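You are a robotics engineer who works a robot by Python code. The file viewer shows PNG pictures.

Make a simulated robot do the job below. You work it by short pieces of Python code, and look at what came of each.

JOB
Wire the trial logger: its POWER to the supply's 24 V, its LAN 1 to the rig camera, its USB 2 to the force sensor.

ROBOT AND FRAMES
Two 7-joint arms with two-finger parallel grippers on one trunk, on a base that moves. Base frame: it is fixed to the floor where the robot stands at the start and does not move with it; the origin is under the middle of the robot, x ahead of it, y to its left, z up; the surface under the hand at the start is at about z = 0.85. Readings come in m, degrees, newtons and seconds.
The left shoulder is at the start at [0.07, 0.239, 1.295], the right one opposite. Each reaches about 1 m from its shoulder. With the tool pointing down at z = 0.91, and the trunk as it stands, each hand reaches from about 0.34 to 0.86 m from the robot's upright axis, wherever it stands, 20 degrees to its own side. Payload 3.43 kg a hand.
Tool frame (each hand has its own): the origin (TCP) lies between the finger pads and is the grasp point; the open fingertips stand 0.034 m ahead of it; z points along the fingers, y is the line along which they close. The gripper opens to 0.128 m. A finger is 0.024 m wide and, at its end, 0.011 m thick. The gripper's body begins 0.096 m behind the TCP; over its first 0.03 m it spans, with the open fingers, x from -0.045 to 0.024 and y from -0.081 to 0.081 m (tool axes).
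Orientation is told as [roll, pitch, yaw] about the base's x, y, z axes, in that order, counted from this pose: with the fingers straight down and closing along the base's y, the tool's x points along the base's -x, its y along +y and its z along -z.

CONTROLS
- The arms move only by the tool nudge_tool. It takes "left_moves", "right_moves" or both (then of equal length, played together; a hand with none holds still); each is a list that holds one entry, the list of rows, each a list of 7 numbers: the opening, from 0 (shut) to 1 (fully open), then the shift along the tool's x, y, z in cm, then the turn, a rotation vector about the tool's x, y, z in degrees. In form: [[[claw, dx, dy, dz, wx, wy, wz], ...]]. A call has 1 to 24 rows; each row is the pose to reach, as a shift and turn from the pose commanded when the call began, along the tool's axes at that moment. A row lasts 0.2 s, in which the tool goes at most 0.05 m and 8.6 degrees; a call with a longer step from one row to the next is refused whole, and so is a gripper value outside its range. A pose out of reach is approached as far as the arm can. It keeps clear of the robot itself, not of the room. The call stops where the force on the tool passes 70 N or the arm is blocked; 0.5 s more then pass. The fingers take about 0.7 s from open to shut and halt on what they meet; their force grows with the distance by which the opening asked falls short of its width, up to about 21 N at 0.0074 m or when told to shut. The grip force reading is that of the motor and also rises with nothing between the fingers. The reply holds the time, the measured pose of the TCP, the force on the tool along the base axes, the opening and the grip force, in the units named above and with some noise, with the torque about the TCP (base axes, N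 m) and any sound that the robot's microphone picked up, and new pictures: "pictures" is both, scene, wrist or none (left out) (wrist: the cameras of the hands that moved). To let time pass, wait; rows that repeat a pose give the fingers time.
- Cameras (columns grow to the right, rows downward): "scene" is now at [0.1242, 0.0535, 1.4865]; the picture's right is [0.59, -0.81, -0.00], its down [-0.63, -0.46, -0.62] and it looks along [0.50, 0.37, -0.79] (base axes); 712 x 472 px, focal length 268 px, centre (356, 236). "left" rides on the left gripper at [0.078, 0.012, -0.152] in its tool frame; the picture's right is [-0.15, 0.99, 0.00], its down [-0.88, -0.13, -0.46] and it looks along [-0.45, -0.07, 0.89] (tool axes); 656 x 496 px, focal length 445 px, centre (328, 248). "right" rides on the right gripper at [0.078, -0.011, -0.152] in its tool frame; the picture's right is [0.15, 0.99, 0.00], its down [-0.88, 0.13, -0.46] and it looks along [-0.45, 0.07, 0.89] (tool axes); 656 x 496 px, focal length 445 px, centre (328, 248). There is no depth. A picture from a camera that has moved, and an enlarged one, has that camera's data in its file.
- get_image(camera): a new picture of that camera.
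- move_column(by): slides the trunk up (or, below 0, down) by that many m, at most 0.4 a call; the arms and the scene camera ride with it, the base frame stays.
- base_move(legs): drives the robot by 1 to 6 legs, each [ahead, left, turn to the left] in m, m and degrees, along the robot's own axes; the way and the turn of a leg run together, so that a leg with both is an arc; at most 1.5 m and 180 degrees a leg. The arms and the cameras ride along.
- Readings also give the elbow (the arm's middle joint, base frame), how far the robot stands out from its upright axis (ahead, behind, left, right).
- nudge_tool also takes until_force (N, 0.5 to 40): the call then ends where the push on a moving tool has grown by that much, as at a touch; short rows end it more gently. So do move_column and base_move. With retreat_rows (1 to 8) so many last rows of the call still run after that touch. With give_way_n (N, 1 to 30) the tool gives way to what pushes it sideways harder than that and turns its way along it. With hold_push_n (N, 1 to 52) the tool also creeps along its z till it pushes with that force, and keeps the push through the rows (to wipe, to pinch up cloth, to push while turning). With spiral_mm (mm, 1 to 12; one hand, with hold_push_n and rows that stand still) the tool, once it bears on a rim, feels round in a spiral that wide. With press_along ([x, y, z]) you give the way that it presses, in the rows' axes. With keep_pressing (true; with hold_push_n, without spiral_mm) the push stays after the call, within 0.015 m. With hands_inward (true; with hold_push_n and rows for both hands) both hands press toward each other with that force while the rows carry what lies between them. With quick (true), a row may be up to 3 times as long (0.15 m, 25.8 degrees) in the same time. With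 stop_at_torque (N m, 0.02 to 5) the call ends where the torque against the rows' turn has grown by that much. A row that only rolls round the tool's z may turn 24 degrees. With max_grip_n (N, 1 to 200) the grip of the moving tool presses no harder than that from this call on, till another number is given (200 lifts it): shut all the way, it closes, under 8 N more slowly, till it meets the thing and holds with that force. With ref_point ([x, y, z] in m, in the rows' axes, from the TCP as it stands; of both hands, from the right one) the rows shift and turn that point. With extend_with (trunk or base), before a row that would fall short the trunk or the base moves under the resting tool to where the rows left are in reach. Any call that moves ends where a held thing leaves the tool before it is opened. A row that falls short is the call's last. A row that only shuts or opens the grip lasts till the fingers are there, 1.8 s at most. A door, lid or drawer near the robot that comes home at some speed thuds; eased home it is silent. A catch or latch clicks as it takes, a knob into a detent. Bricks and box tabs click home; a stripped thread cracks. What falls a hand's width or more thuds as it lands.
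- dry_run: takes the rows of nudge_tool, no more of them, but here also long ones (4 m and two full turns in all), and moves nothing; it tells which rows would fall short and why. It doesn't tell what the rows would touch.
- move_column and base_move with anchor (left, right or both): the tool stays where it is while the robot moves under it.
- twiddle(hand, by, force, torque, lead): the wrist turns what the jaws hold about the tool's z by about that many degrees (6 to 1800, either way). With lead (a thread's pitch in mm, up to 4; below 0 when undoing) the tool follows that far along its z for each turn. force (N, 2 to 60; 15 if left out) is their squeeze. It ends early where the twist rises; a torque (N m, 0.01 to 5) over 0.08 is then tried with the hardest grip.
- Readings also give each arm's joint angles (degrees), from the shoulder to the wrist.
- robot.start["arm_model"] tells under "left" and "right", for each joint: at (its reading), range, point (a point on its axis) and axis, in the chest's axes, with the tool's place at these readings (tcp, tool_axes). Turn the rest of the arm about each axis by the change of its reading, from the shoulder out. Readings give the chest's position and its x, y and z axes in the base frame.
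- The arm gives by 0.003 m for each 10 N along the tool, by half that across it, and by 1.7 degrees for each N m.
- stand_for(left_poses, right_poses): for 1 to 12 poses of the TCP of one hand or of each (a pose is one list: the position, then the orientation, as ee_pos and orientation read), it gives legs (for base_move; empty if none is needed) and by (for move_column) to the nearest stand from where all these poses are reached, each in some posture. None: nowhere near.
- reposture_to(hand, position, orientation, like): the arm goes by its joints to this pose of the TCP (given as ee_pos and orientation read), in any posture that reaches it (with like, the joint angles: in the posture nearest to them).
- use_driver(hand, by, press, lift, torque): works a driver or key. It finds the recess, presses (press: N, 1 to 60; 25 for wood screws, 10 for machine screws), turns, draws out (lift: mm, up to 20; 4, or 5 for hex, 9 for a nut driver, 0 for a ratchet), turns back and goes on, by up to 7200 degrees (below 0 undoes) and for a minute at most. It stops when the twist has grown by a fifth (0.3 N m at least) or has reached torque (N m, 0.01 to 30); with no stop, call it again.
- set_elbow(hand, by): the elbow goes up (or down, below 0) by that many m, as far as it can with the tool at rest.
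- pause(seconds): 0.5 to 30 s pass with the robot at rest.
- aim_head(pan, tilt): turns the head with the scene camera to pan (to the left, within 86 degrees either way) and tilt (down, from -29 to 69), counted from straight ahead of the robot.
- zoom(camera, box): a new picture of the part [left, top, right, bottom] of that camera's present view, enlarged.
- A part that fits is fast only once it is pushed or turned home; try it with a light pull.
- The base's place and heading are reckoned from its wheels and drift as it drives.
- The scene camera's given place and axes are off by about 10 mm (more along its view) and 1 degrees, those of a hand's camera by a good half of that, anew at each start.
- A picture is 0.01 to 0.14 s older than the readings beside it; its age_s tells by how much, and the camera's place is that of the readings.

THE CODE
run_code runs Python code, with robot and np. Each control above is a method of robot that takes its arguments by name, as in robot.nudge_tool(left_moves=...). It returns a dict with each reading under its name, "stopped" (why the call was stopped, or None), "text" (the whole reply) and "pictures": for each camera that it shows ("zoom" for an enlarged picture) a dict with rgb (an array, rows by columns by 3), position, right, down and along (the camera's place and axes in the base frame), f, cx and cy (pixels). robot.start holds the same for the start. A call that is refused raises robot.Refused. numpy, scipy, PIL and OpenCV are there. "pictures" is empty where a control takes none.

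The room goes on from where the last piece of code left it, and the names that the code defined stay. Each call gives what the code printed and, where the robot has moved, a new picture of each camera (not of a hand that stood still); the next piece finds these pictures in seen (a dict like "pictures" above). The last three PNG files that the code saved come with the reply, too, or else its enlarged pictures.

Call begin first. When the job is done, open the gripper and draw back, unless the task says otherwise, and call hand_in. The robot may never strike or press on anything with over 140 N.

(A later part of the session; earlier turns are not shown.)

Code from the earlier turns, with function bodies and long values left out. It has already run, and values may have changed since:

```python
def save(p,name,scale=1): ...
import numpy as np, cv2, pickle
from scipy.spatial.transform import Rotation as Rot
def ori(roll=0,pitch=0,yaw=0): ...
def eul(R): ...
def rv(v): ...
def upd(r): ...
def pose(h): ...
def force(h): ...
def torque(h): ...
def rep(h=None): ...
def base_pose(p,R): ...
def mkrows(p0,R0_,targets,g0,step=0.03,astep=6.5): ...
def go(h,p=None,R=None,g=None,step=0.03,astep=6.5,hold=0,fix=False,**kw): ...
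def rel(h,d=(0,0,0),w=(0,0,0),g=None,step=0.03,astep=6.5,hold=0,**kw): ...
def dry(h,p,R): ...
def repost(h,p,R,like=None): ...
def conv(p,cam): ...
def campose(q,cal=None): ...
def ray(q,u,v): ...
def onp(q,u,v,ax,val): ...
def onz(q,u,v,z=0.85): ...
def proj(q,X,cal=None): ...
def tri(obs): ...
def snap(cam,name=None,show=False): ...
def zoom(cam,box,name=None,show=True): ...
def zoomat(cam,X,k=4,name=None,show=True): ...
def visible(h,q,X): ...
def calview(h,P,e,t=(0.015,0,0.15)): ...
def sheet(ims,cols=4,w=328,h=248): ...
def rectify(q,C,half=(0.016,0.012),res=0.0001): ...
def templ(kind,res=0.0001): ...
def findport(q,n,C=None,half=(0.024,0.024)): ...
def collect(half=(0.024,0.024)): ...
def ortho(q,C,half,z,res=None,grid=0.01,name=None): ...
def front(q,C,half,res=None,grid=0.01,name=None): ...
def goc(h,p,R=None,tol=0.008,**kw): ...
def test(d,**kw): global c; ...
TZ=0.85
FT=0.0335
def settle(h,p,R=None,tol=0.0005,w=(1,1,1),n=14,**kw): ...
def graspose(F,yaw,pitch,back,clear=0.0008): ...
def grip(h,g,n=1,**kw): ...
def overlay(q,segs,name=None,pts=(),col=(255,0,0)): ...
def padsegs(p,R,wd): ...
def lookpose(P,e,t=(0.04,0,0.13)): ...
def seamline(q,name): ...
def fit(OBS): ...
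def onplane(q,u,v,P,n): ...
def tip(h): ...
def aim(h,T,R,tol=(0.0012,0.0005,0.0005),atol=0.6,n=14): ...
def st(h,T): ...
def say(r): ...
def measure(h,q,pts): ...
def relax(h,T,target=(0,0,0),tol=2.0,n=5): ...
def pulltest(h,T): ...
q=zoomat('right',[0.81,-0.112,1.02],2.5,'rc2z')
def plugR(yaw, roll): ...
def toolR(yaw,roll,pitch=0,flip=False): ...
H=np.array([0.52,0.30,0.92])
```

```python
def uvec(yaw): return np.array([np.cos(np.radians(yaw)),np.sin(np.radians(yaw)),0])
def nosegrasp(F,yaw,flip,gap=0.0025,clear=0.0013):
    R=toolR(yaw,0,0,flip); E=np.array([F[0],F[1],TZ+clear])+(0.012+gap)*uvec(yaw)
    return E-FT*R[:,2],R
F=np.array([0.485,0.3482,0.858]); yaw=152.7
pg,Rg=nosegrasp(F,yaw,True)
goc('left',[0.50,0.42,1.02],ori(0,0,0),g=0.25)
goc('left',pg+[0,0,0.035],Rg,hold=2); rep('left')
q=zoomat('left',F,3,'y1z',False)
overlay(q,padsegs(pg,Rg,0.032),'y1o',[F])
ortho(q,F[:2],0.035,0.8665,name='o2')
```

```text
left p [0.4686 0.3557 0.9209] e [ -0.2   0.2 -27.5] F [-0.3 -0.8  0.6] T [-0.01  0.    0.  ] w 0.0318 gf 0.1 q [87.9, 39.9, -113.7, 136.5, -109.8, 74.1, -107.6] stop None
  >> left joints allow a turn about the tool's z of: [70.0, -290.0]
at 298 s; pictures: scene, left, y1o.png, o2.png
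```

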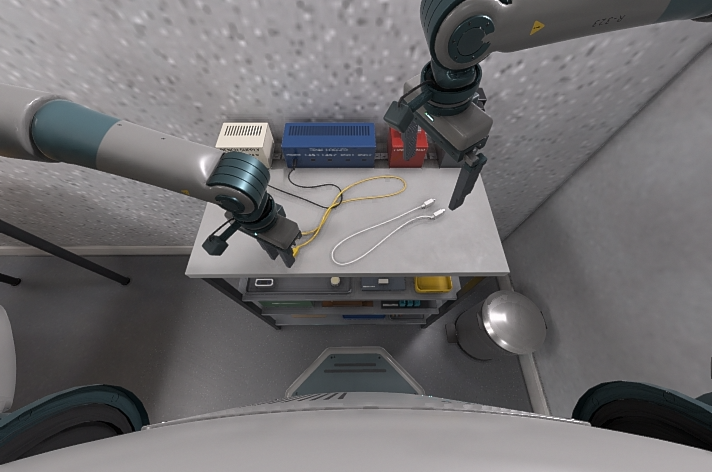

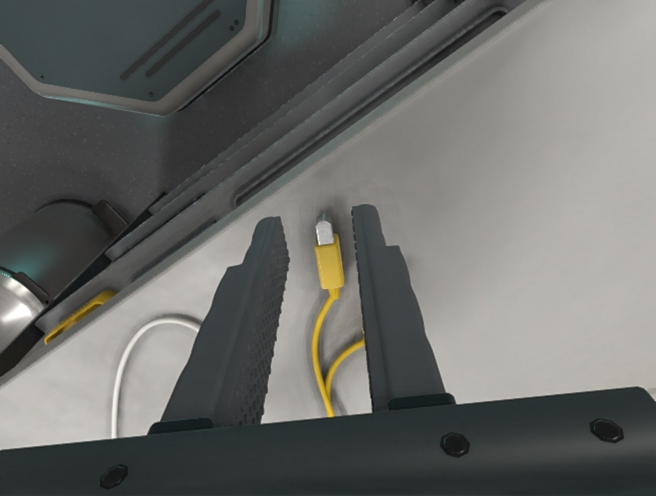

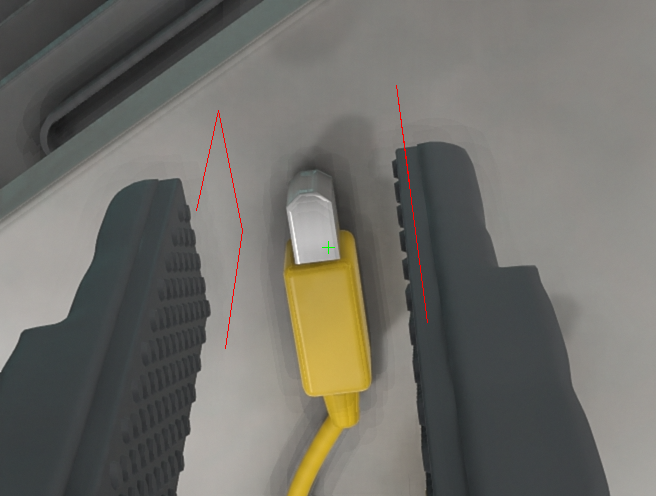

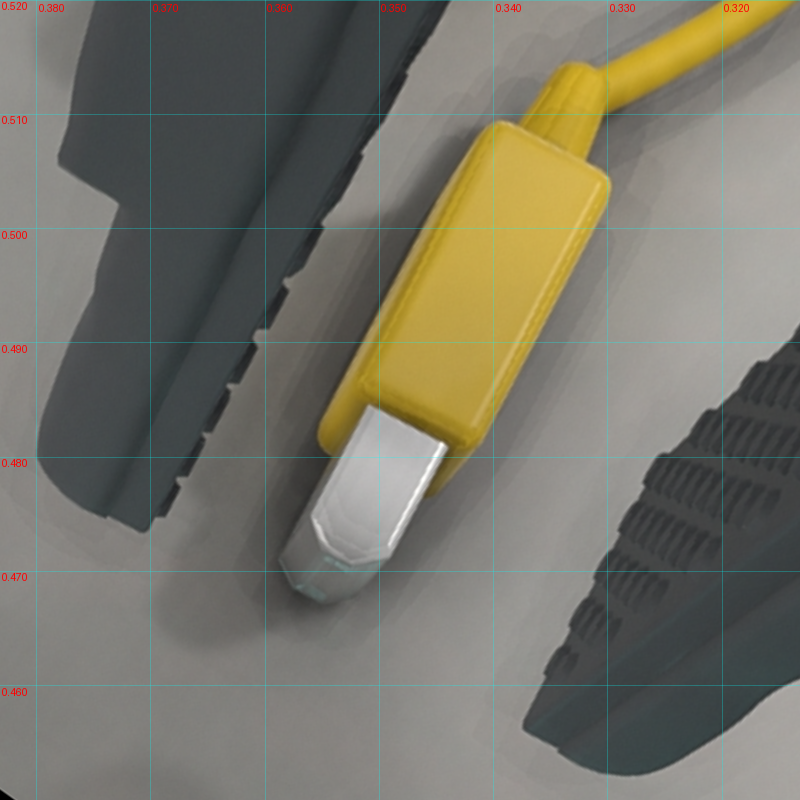

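```python
F=np.array([0.484,0.347,0.8585]); yaw=153.0
pg,Rg=nosegrasp(F,yaw,True)
def descend(h,pg,Rg,tol=0.0007):
    r=go(h,pg+[0,0,0.003],Rg,step=0.005,until_force=4); say(r)
    for i in range(10):
        pp,RR=pose(h); e=pg-pp
        if np.abs(e).max()<tol: break
        rel(h,e*(1 if np.abs(e).max()>0.002 else 0.6)); upd(robot.pause(seconds=0.5))
    print('descend',i,np.round((pose(h)[0]-pg)*1e3,1),np.round(force(h),1))
descend('left',pg,Rg)
grip('left',0.0); upd(robot.pause(seconds=0.5)); rep('left')
pgr,Rgr=pose('left')
zoomat('left',F,4,'y1a')
r=rel('left',[0.005,0,0.03],step=0.006,until_force=4); say(r); rep('left')
zoomat('left',[322,270],4,'y1b')
print(Rgr.T@(F-pgr))
```

```text
descend 5 [0.4 0.4 0.3] [0.5 0.4 0.7]
left p [0.4707 0.3536 0.8856] e [  0.   -0.1 -26.9] F [ 0.8  0.1 -0.7] T [ 0.01 -0.    0.04] w 0.0069 gf 21.4 q [83.7, 39.0, -115.1, 133.6, -114.6, 73.0, -107.3] stop None
left p [0.478  0.3527 0.9156] e [  0.   -0.1 -26.9] F [ 0.2 -0.1 -0.3] T [ 0.    0.01 -0.03] w 0.0069 gf 21.4 q [87.0, 39.5, -113.0, 134.9, -110.0, 74.3, -108.1] stop None
  >> left joints allow a turn about the tool's z of: [70.0, -290.0]
[-0.0148  0.0002  0.0271]
at 308 s; pictures: scene, left, y1a.png, y1b.png
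```

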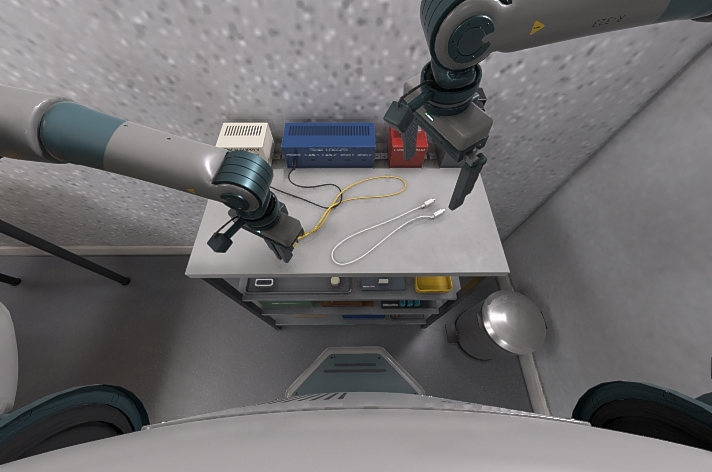

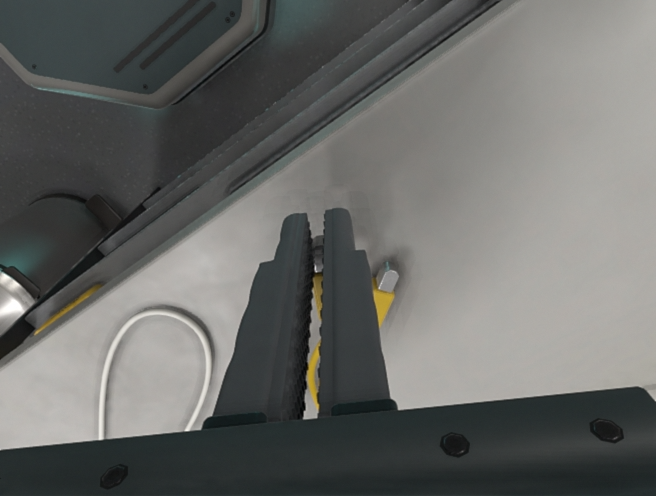

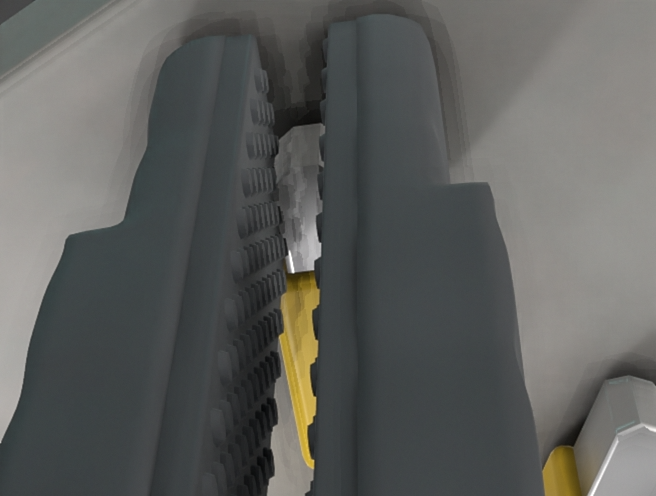

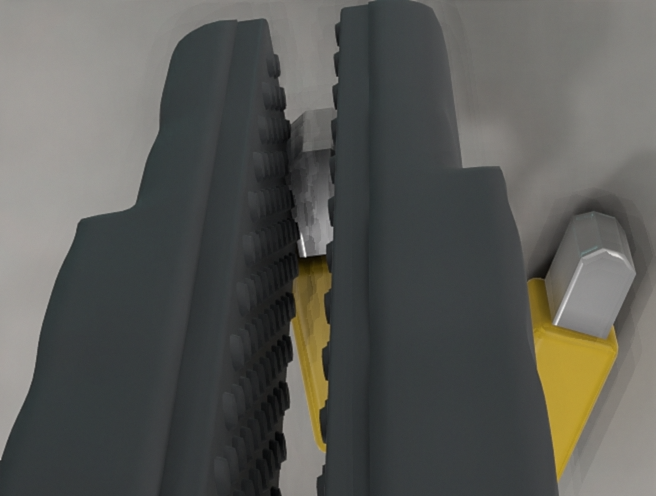

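```python
HOLD={}   # plug frame in the giver's tool: (F, axes X,Y,Z) ; Z is the plug's wide axis
HOLD['left']=(np.array([-0.0148,0,0.0271]),ori(0,0,180).T)
def plugpose(h):
    p,R=pose(h); return p+R@HOLD[h][0],R@HOLD[h][1]
def carry(h,F,Rp,**kw):
    R=Rp@HOLD[h][1].T; return goc(h,np.array(F)-R@HOLD[h][0],R,**kw)
def recv(F,Rp,side,pitch=-20,back=0.0185,depth=0.010):
    Rq=Rp@Rot.from_euler('x',side*90,degrees=True).as_matrix()   # Y is now the wide axis
    R=Rq@ori(0,pitch,0); G=F-back*Rq[:,0]
    return G-(FT-depth)*R[:,2],R,Rq
def boxsegs(F,Rp,L,hy,hz):
    c=lambda x,y,z:F+Rp@np.array([x,y,z]); S=[]
    for y in(-hy,hy):
        for z in(-hz,hz): S.append((c(0,y,z),c(-L,y,z)))
    for x in(0,-L):
        for s in(-1,1): S+=[(c(x,s*hy,-hz),c(x,s*hy,hz)),(c(x,-hy,s*hz),c(x,hy,s*hz))]
    return S
carry('left',[0.495,0.32,0.915],plugR(165,15),step=0.01,astep=5)
carry('left',[0.505,0.295,0.915],plugR(180,45),step=0.01,astep=5,hold=1); rep('left')
goc('right',[0.54,0.08,1.08],toolR(240,-10,-10),g=0.32)
Fp,Rp=plugpose('left'); pr,Rr,Rq=recv(Fp,Rp,-1); print(pr,eul(Rr))
goc('right',pr-0.12*Rr[:,2],Rr); rep('right')
goc('right',pr-0.045*Rr[:,2],Rr,step=0.01,hold=2); upd(robot.pause(seconds=0.5)); rep()
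Fp,Rp=plugpose('left')
q=zoomat('right',Fp-0.012*Rp[:,0],4,'h1',False); overlay(q,boxsegs(Fp,Rp,0.027,0.006,0.0083),'h1',[Fp])
q=zoomat('scene',Fp,5,'h2')
```

```text
left p [0.4905 0.3154 0.9344] e [-45.   -0.1   0.3] F [-0.4 -0.3  0.2] T [0.02 0.   0.  ] w 0.0069 gf 20.8 q [72.6, 60.1, -103.2, 129.8, -95.4, 32.2, -118.5] stop None
  >> left joints allow a turn about the tool's z of: [50.0, -290.0]
[0.5318 0.281  0.9307] [ -46.8806  -13.9705 -165.2431]
right p [0.5734 0.1999 1.0109] e [ -46.8  -14.3 -165.1] F [ 0.1  0.1 -0.5] T [-0.   -0.01 -0.01] w 0.0408 gf 0.1 q [81.9, 32.9, -97.1, 102.8, -55.6, 52.0, 43.2] stop None
  >> right joints allow a turn about the tool's z of: [180.0, -220.0]
left p [0.4903 0.3156 0.9343] e [-44.9   0.    0.3] F [ 0.6 -0.4 -0.5] T [-0.01  0.03 -0.03] w 0.0069 gf 21.6 q [72.3, 60.0, -103.4, 129.6, -95.6, 32.1, -118.6] stop None
right p [0.5485 0.251  0.9609] e [ -46.9  -13.7 -165.3] F [-0.7 -0.3 -0.3] T [ 0.   -0.02 -0.04] w 0.0408 gf 0.1 q [78.8, 27.1, -101.5, 102.9, -61.0, 43.5, 46.5] stop None
at 319 s; pictures: scene, right, left, h1.png, h2.png
```

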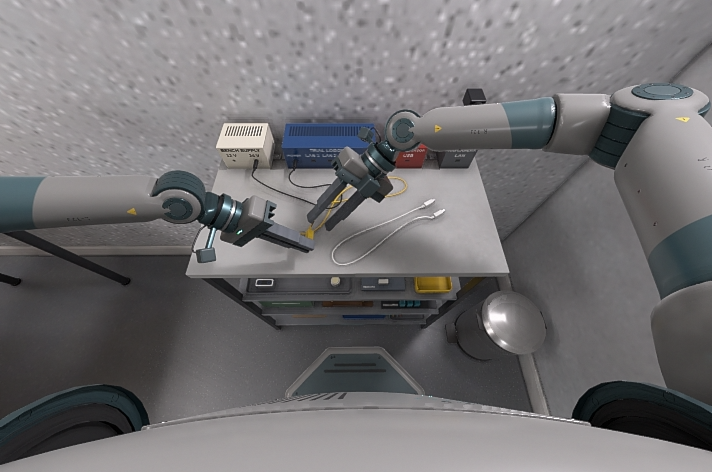

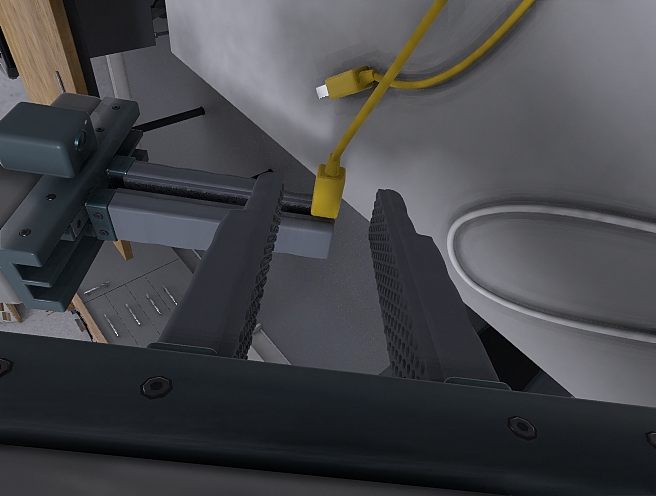

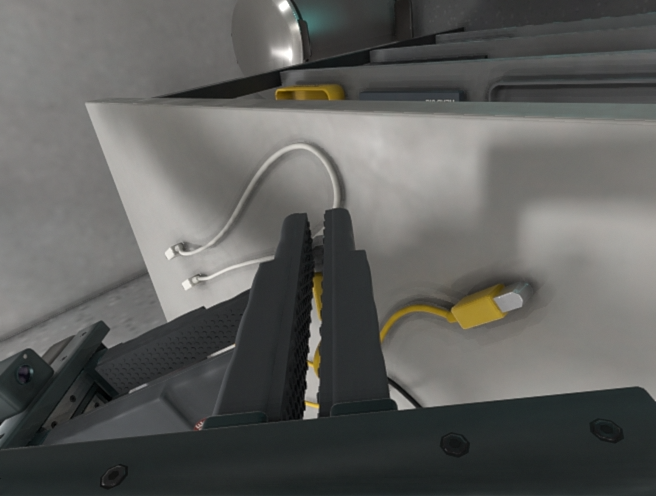

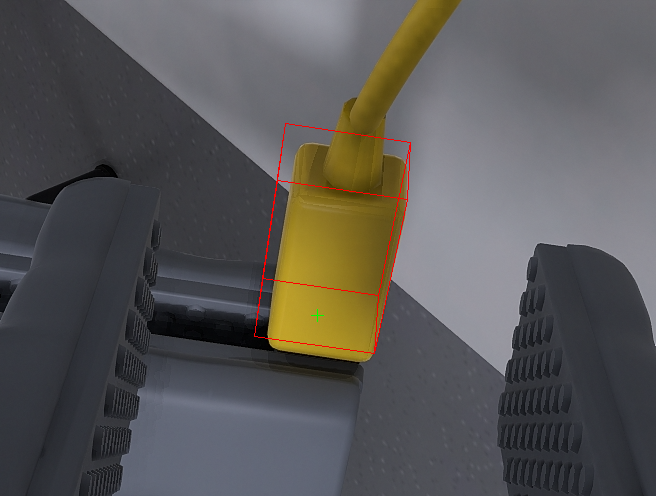

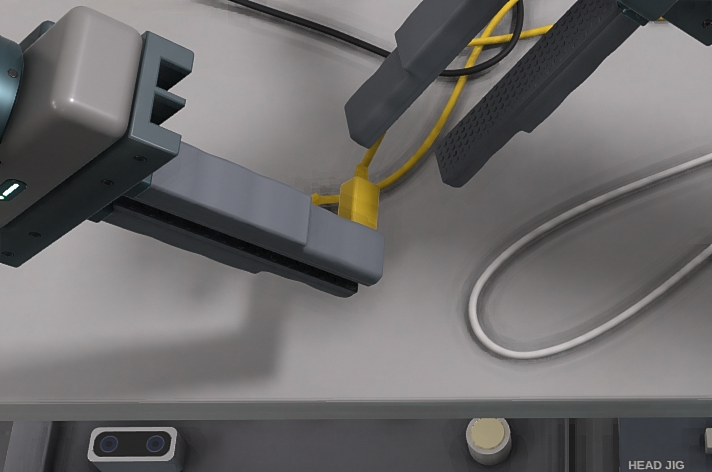

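```python
HOLD['left']=(np.array([-0.0138,0,0.0279]),ori(0,0,180).T)
def takeover(hg,hr,side,pitch,back=0.0185,depth=0.010,tol=0.0008):
    Fp,Rp=plugpose(hg); pr,Rr,Rq=recv(Fp,Rp,side,pitch,back,depth)
    r=go(hr,pr-0.012*Rr[:,2],Rr,step=0.006,until_force=3); say(r); assert not r['stopped']
    for i in range(14):
        upd(robot.pause(seconds=0.5))
        Fp,Rp=plugpose(hg); pr,Rr,Rq=recv(Fp,Rp,side,pitch,back,depth)
        pp,RR=pose(hr); e=pr-pp; dw=Rot.from_matrix(Rr@RR.T).as_rotvec(degrees=True)
        if np.abs(e).max()<tol: break
        rel(hr,e*(1 if np.abs(e).max()>0.002 else 0.6),dw*(np.abs(dw).max()>0.5),step=0.004)
    print('takeover',i,np.round(RR.T@e*1e3,1),np.round(dw,1),np.round(force(hr),1),np.round(force(hg),1))
    return Fp,Rq
Fp,Rq=takeover('left','right',-1,-20)
q=zoomat('right',Fp-0.012*Rq[:,0],4,'h1')
grip('right',0.0); upd(robot.pause(seconds=0.6)); rep()
q=zoomat('right',Fp-0.012*Rq[:,0],4,'h2')
q=zoomat('scene',Fp,6,'h3')
```

```text
takeover 1 [ 0.6  0.  -0.1] [-0.1  0.3  0.1] [ 0.3 -0.2  0.3] [ 0.2 -0.6 -1.1]
left p [0.4903 0.3157 0.9342] e [-44.9   0.    0.3] F [ 0.4  0.1 -0.7] T [ 0.02 -0.01 -0.02] w 0.0069 gf 21.0 q [72.3, 60.0, -103.4, 129.5, -95.6, 32.1, -118.6] stop None
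right p [0.5302 0.2805 0.9301] e [ -46.9  -13.8 -165.3] F [-1.1 -0.1 -0.4] T [0.03 0.02 0.01] w 0.0138 gf 20.7 q [76.7, 23.1, -103.9, 102.1, -64.7, 39.3, 49.1] stop None
at 325 s; pictures: scene, right, h1.png, h2.png, h3.png
```

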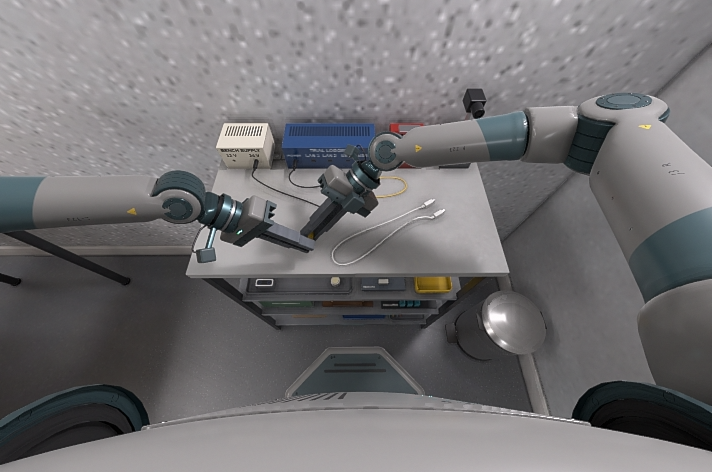

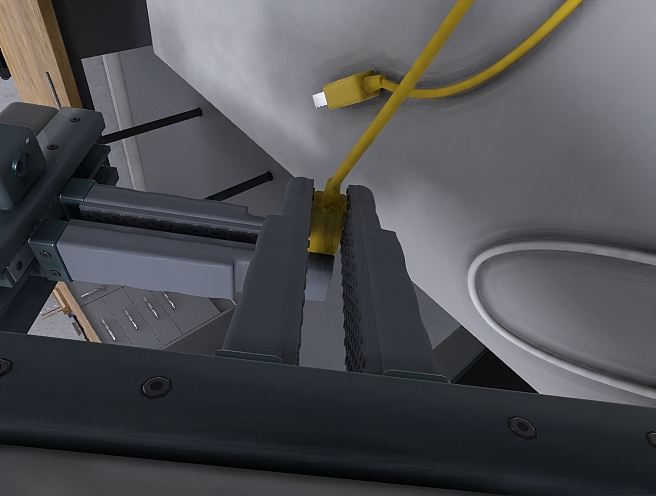

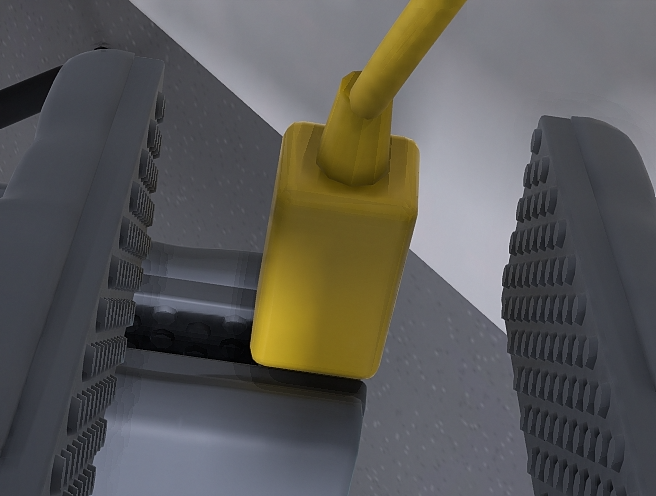

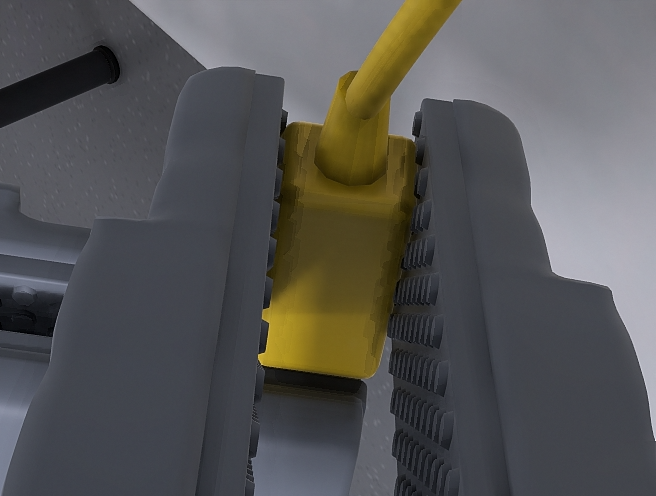

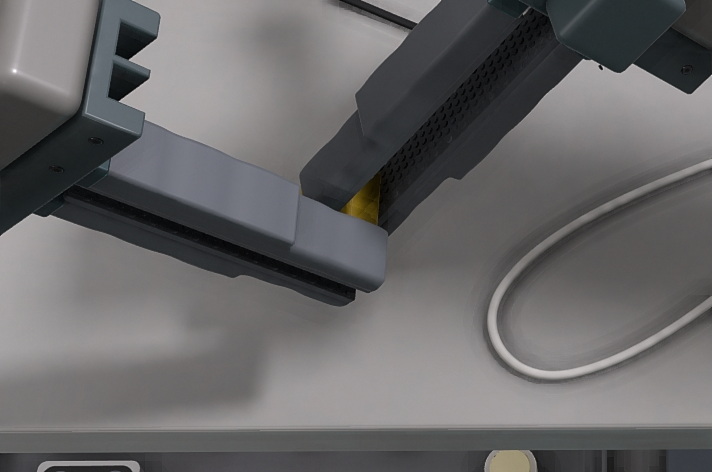

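```python
def letgo(hg,hr,side):
    Fp,Rp=plugpose(hg); Rq=Rp@Rot.from_euler('x',side*90,degrees=True).as_matrix()
    p,R=pose(hr); HOLD[hr]=(R.T@(Fp-p),R.T@Rq); print('hold',HOLD[hr][0],HOLD[hr][1][:,0])
    grip(hg,0.17,2)
    r=rel(hg,-0.03*pose(hg)[1][:,2]+0.006*Rp[:,0],step=0.006,until_force=3); say(r); assert not r['stopped']
    rel(hg,-0.06*pose(hg)[1][:,2])
letgo('left','right',-1)
q=zoomat('right',[328,235],4,'h1')
goc('left',[0.52,0.55,1.06],ori(-20,0,0))
carry('right',[0.50,0.28,0.92],plugR(185,0),step=0.01,astep=5,hold=2); rep('right')
```

```text
hold [-0.0168  0.      0.0296] [-0.9406 -0.0012  0.3394]
right p [0.5253 0.2829 0.9428] e [  -0.1  -19.7 -174.9] F [-0.6 -0.4  0.5] T [-0.01  0.   -0.01] w 0.0138 gf 21.0 q [95.5, -1.4, -117.0, 91.3, -63.0, 66.1, 75.4] stop None
  >> right joints allow a turn about the tool's z of: [120.0, -250.0]
at 333 s; pictures: scene, right, left, h1.png
```

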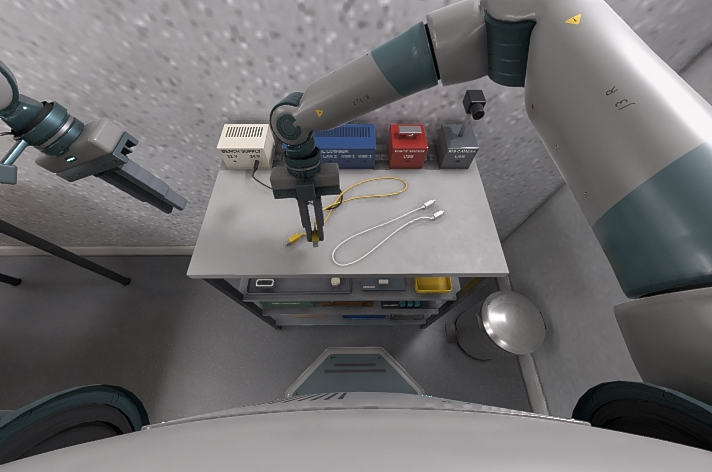

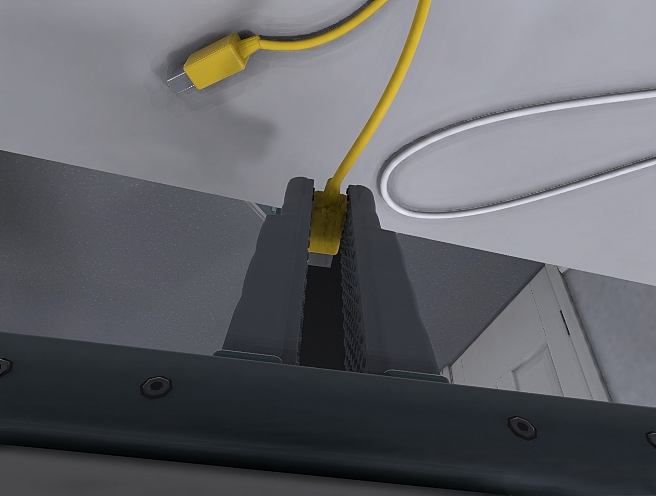

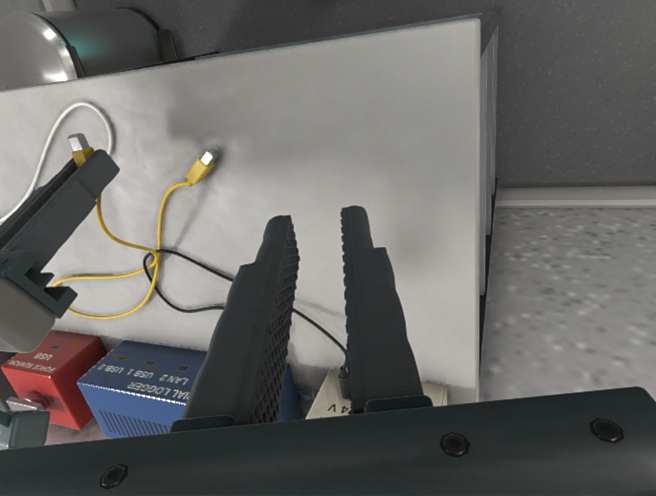

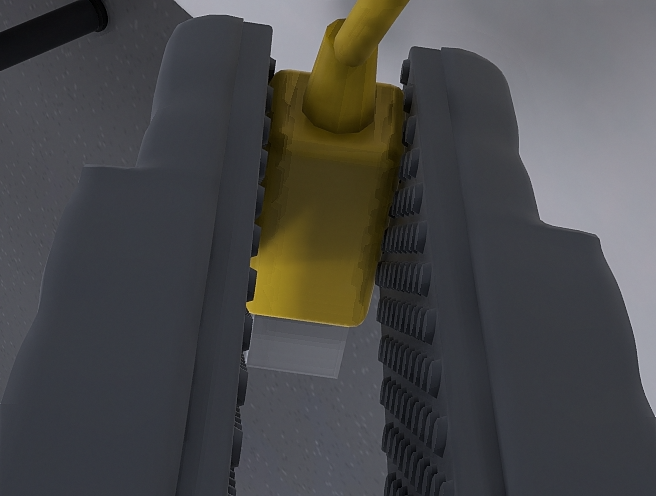

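```python
r=carry('right',[0.485,0.20,0.925],plugR(205,0),step=0.006,astep=3,until_force=3); upd(robot.pause(seconds=1)); rep('right')
goc('left',[0.62,0.46,1.05],ori(0,-20,-60),g=1.0,hold=1); rep('left')
zoomat('left',[0.64,0.24,0.86],2,'w0')
r=carry('right',[0.47,0.12,0.935],plugR(222,0),step=0.006,astep=3,until_force=3); upd(robot.pause(seconds=1)); rep('right')
zoomat('left',[0.64,0.24,0.86],2,'w1')
```

```text
right p [0.5071 0.2107 0.9459] e [  -0.1  -20.3 -155. ] F [ 0.6 -0.3  0.6] T [0.   0.01 0.01] w 0.0138 gf 20.9 q [97.0, 4.1, -118.3, 101.1, -67.9, 69.7, 61.3] stop None
left p [0.5988 0.4772 1.0521] e [ -5.5 -18.  -46.9] F [0.  1.2 0.3] T [ 0.03 -0.01 -0.01] w 0.1278 gf 0.0 q [81.9, 65.9, -82.1, 122.0, -90.0, 73.5, -172.1] stop None
  >> left hand out of reach, approached as far as the arm can: row 9 (row 9: joint 7 at its end (1 is at the shoulder); short by 0.013 m and 6.0 degrees)
  >> left joints allow a turn about the tool's z of: [0.0, -340.0]
Traceback (most recent call last):
  File "code43", line 3, in <module>
    goc('left',[0.62,0.46,1.05],ori(0,-20,-60),g=1.0,hold=1); rep('left')
    ~~~^^^^^^^^^^^^^^^^^^^^^^^^^^^^^^^^^^^^^^^^^^^^^^^^^^^^^
RuntimeError: did not arrive
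at 340 s; pictures: scene, right, left
```

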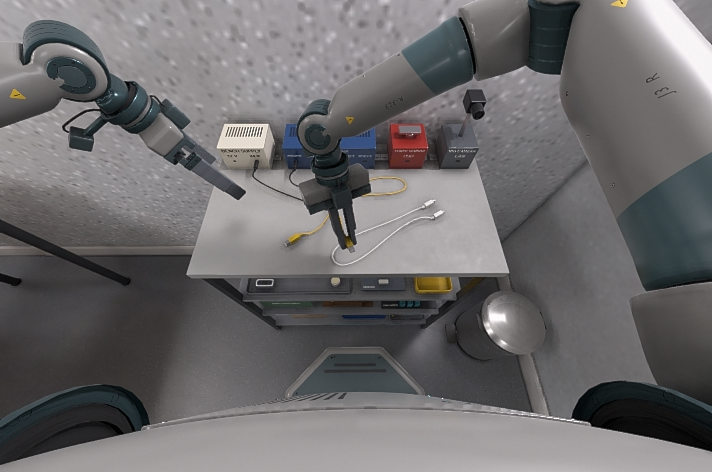

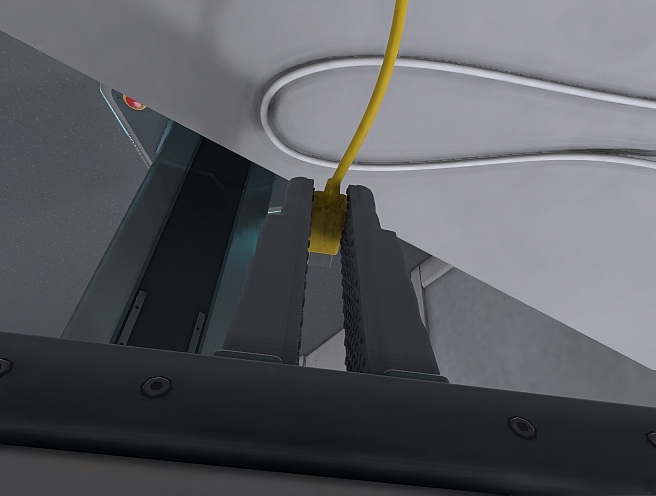

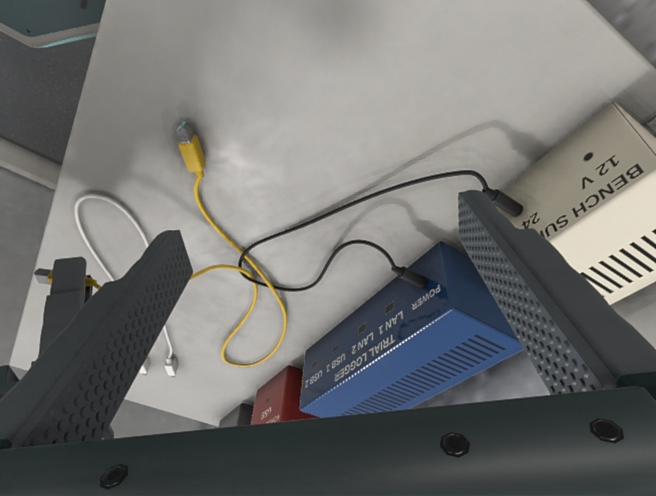

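```python
r=carry('right',[0.47,0.12,0.935],plugR(222,0),step=0.006,astep=3,until_force=3); upd(robot.pause(seconds=1.5)); rep('right')
zoomat('left',[0.64,0.22,0.86],2.5,'w0')
r=carry('right',[0.47,0.04,0.945],plugR(235,0),step=0.006,astep=3,until_force=3); upd(robot.pause(seconds=1.5)); rep('right')
zoomat('left',[0.64,0.22,0.86],2.5,'w1')
```

```text
right p [0.49   0.1373 0.9574] e [   0.   -19.9 -137.7] F [-0.8  0.7 -0.8] T [-0.01 -0.03  0.01] w 0.0138 gf 20.6 q [100.6, 10.3, -120.8, 112.9, -73.6, 71.1, 50.2] stop None
right p [0.4854 0.0614 0.9681] e [   0.1  -19.7 -125.3] F [ 0.6  0.4 -0.1] T [-0.03  0.06 -0.01] w 0.0138 gf 21.2 q [103.7, 17.9, -124.2, 121.9, -79.9, 72.3, 40.3] stop None
at 351 s; pictures: scene, right, w0.png, w1.png
```

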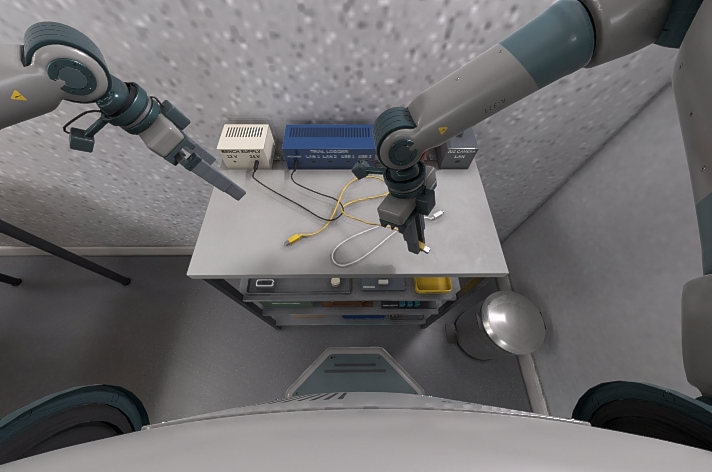

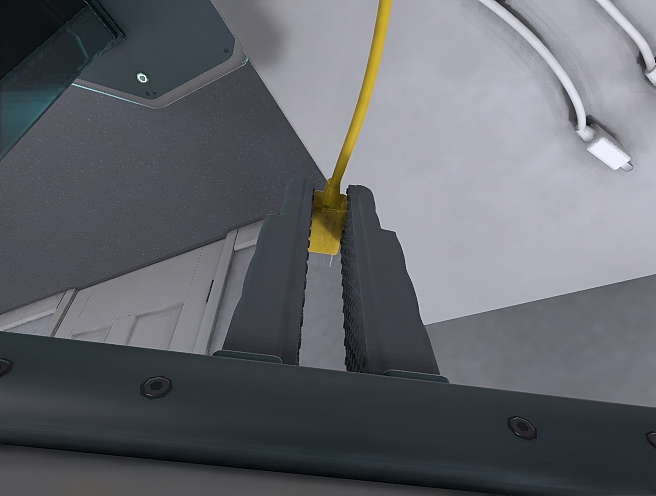

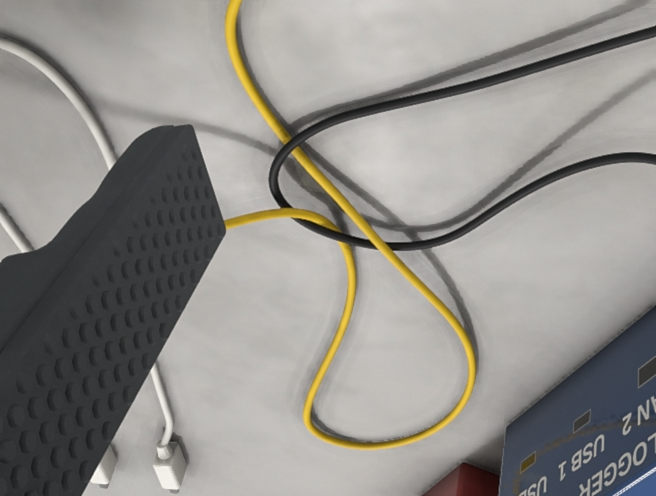

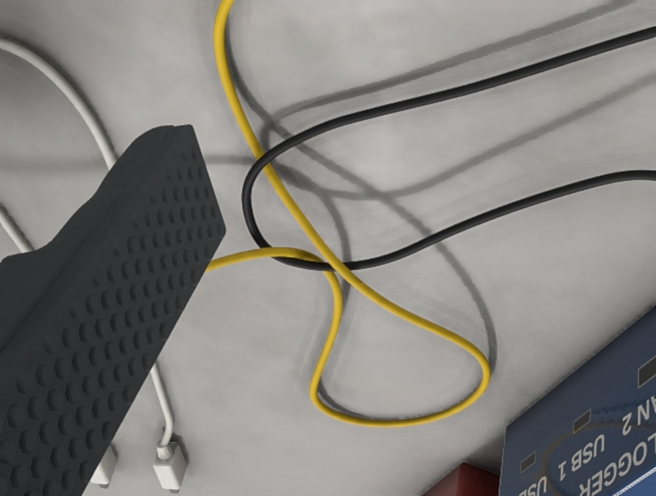

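```python
r=carry('right',[0.485,-0.03,0.94],plugR(245,0),step=0.005,astep=3,until_force=3); upd(robot.pause(seconds=2)); rep('right')
zoomat('left',[0.64,0.22,0.86],2.5,'w0')
r=carry('right',[0.52,-0.09,0.935],plugR(258,0),step=0.005,astep=3,until_force=3); upd(robot.pause(seconds=2)); rep('right')
zoomat('left',[0.64,0.22,0.86],2.5,'w1')
zoomat('scene',[0.64,0.2,0.86],2.8,'w2')
```

```text
right p [ 0.4962 -0.0077  0.9599] e [  -0.5  -19.6 -114.7] F [-0.  -0.5 -0.6] T [0.   0.01 0.01] w 0.0138 gf 21.1 q [102.7, 27.3, -125.8, 125.4, -87.7, 76.1, 27.4] stop None
right p [ 0.5248 -0.0653  0.9577] e [   0.5  -19.8 -101.7] F [ 0.2  0.  -0.4] T [ 0.    0.01 -0.03] w 0.0138 gf 20.9 q [102.3, 35.2, -126.2, 125.9, -96.0, 80.0, 10.5] stop None
at 361 s; pictures: scene, right, w0.png, w1.png, w2.png
```

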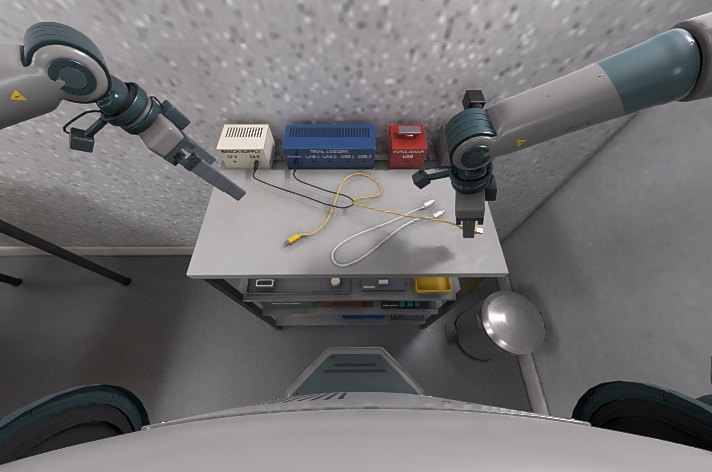

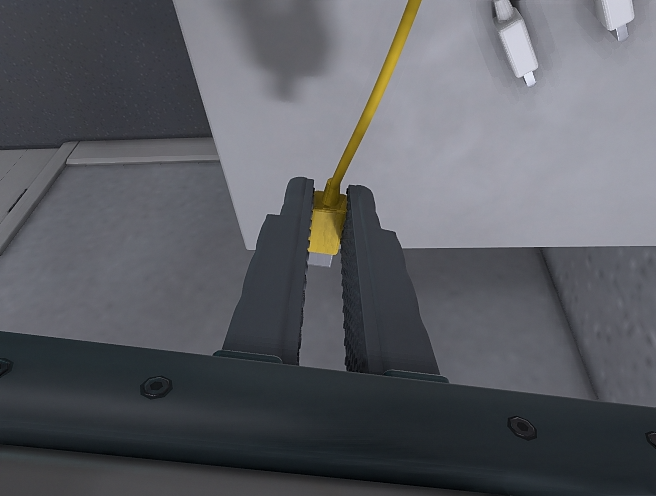

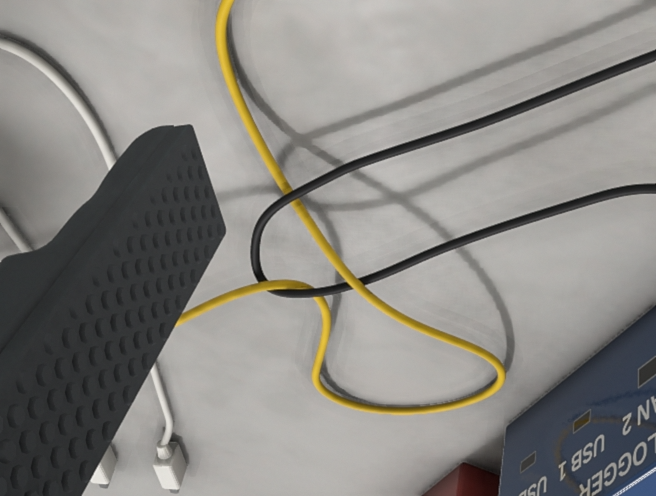

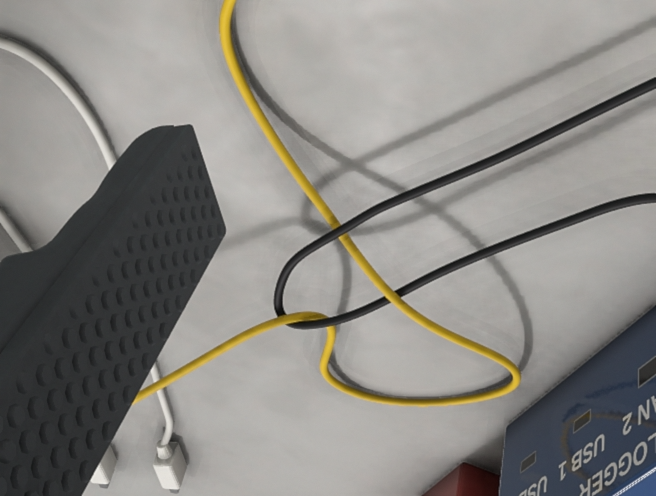

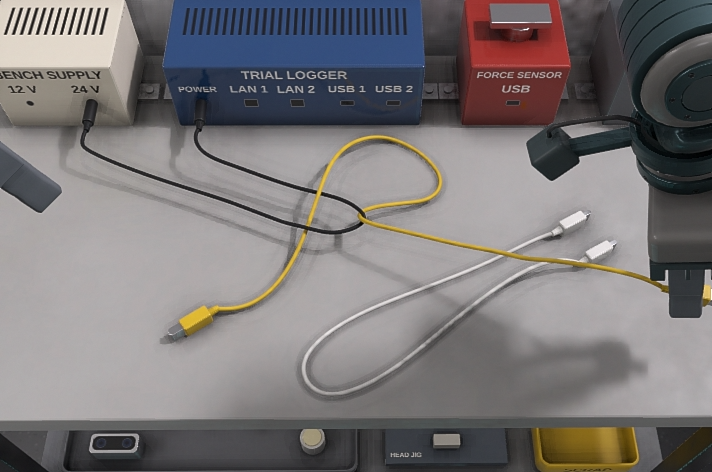

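```python
r=carry('right',[0.62,-0.135,0.93],plugR(278,0),step=0.006,astep=3,until_force=3); upd(robot.pause(seconds=2)); rep('right')
zoomat('left',[0.64,0.20,0.86],2.5,'w0')
r=carry('right',[0.70,-0.135,0.915],plugR(320,0),step=0.006,astep=3,until_force=3); upd(robot.pause(seconds=2)); rep('right')
r=carry('right',[0.738,-0.1125,0.887],plugR(360,0),step=0.006,astep=3,until_force=3); upd(robot.pause(seconds=2)); rep('right')
zoomat('left',[0.66,0.18,0.86],2.5,'w1')
zoomat('scene',[0.66,0.15,0.86],2.6,'w2')
```

```text
right p [ 0.617  -0.1094  0.9511] e [ -0.4 -20.  -82.2] F [-0.2  0.1 -0.8] T [ 0.02 -0.01 -0.01] w 0.0138 gf 20.9 q [101.4, 39.1, -124.9, 114.5, -101.3, 79.7, -21.5] stop None
right p [ 0.6807 -0.1184  0.936 ] e [  0.  -19.9 -39.7] F [-0.4  0.1  0.1] T [-0.01 -0.01  0.02] w 0.0138 gf 20.8 q [99.5, 43.3, -124.3, 111.7, -114.3, 68.9, -64.5] stop None
right p [ 0.7108 -0.1114  0.9091] e [ -0.1 -19.7  -0.1] F [-0.5  0.7 -0.9] T [ 0.06 -0.03 -0.03] w 0.0138 gf 21.1 q [96.5, 46.8, -124.5, 107.1, -116.8, 52.2, -107.4] stop None
at 379 s; pictures: scene, right, w0.png, w1.png, w2.png
```

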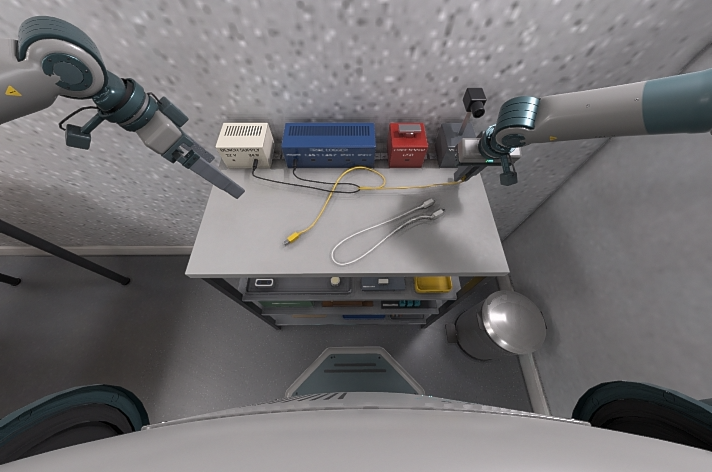

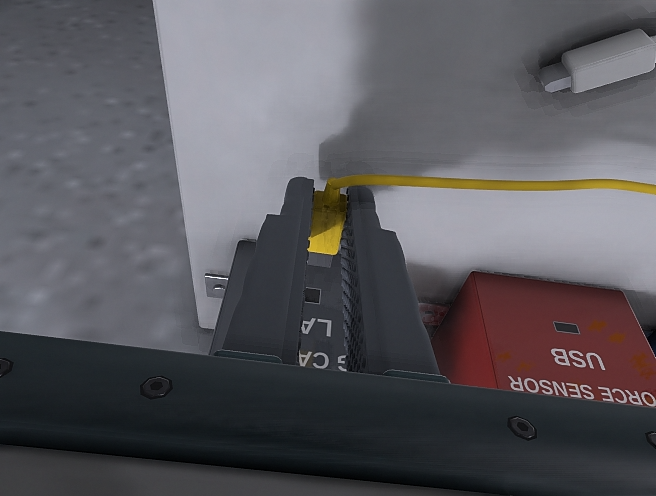

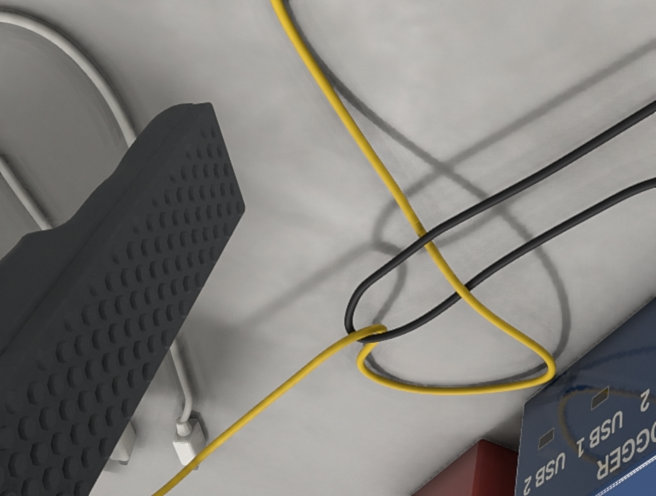

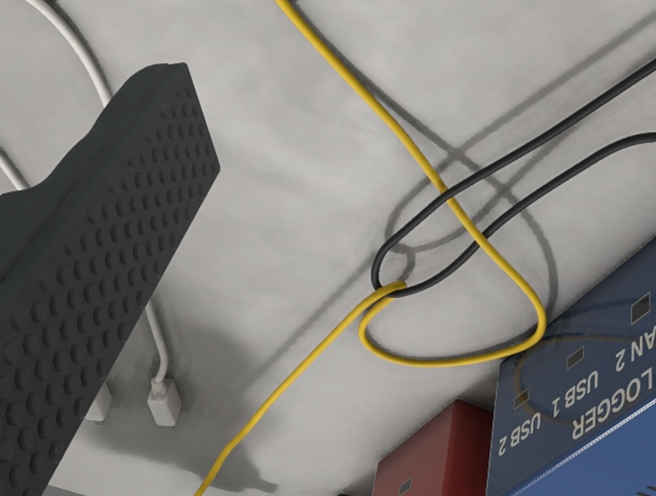

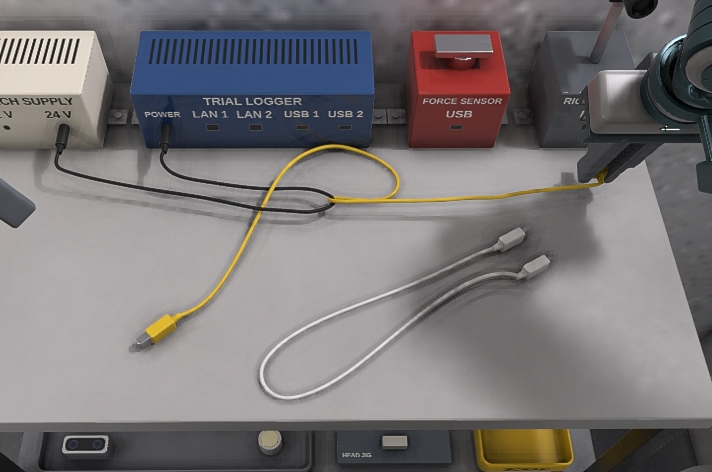

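```python
r=carry('right',[0.735,-0.165,0.887],plugR(335,0),step=0.004,astep=3,until_force=3); upd(robot.pause(seconds=2)); rep('right')
r=carry('right',[0.748,-0.1125,0.887],plugR(360,0),step=0.008,astep=4); upd(robot.pause(seconds=2)); rep('right')
zoomat('scene',[0.66,0.15,0.86],2.6,'w2')
for e in [(0,-56,-70),(0,-50,-65),(0,-45,-60)]:
    p,R=lookpose([0.765,-0.1125,0.887],e,(0.025,0,0.24)); print(e,p,dry('left',p,R))
```

```text
right p [ 0.7115 -0.156   0.9115] e [  0.4 -20.  -25.1] F [ 0.1  2.4 -0.4] T [ 0.   -0.02 -0.02] w 0.0138 gf 21.0 q [95.0, 48.1, -122.6, 105.3, -117.8, 60.1, -86.2] stop None
right p [ 0.7224 -0.1098  0.9073] e [ -0.4 -19.7  -0. ] F [ 0.7  0.1 -0.3] T [ 0.   -0.02  0.02] w 0.0138 gf 20.9 q [97.3, 45.4, -125.3, 105.0, -115.0, 51.3, -108.6] stop None
(0, -56, -70) [0.7017 0.0613 1.0419] every row is in reach
(0, -50, -65) [0.6941 0.0396 1.0604] every row is in reach
(0, -45, -60) [0.689  0.0192 1.0744] every row is in reach
at 388 s; pictures: scene, right, w2.png
```

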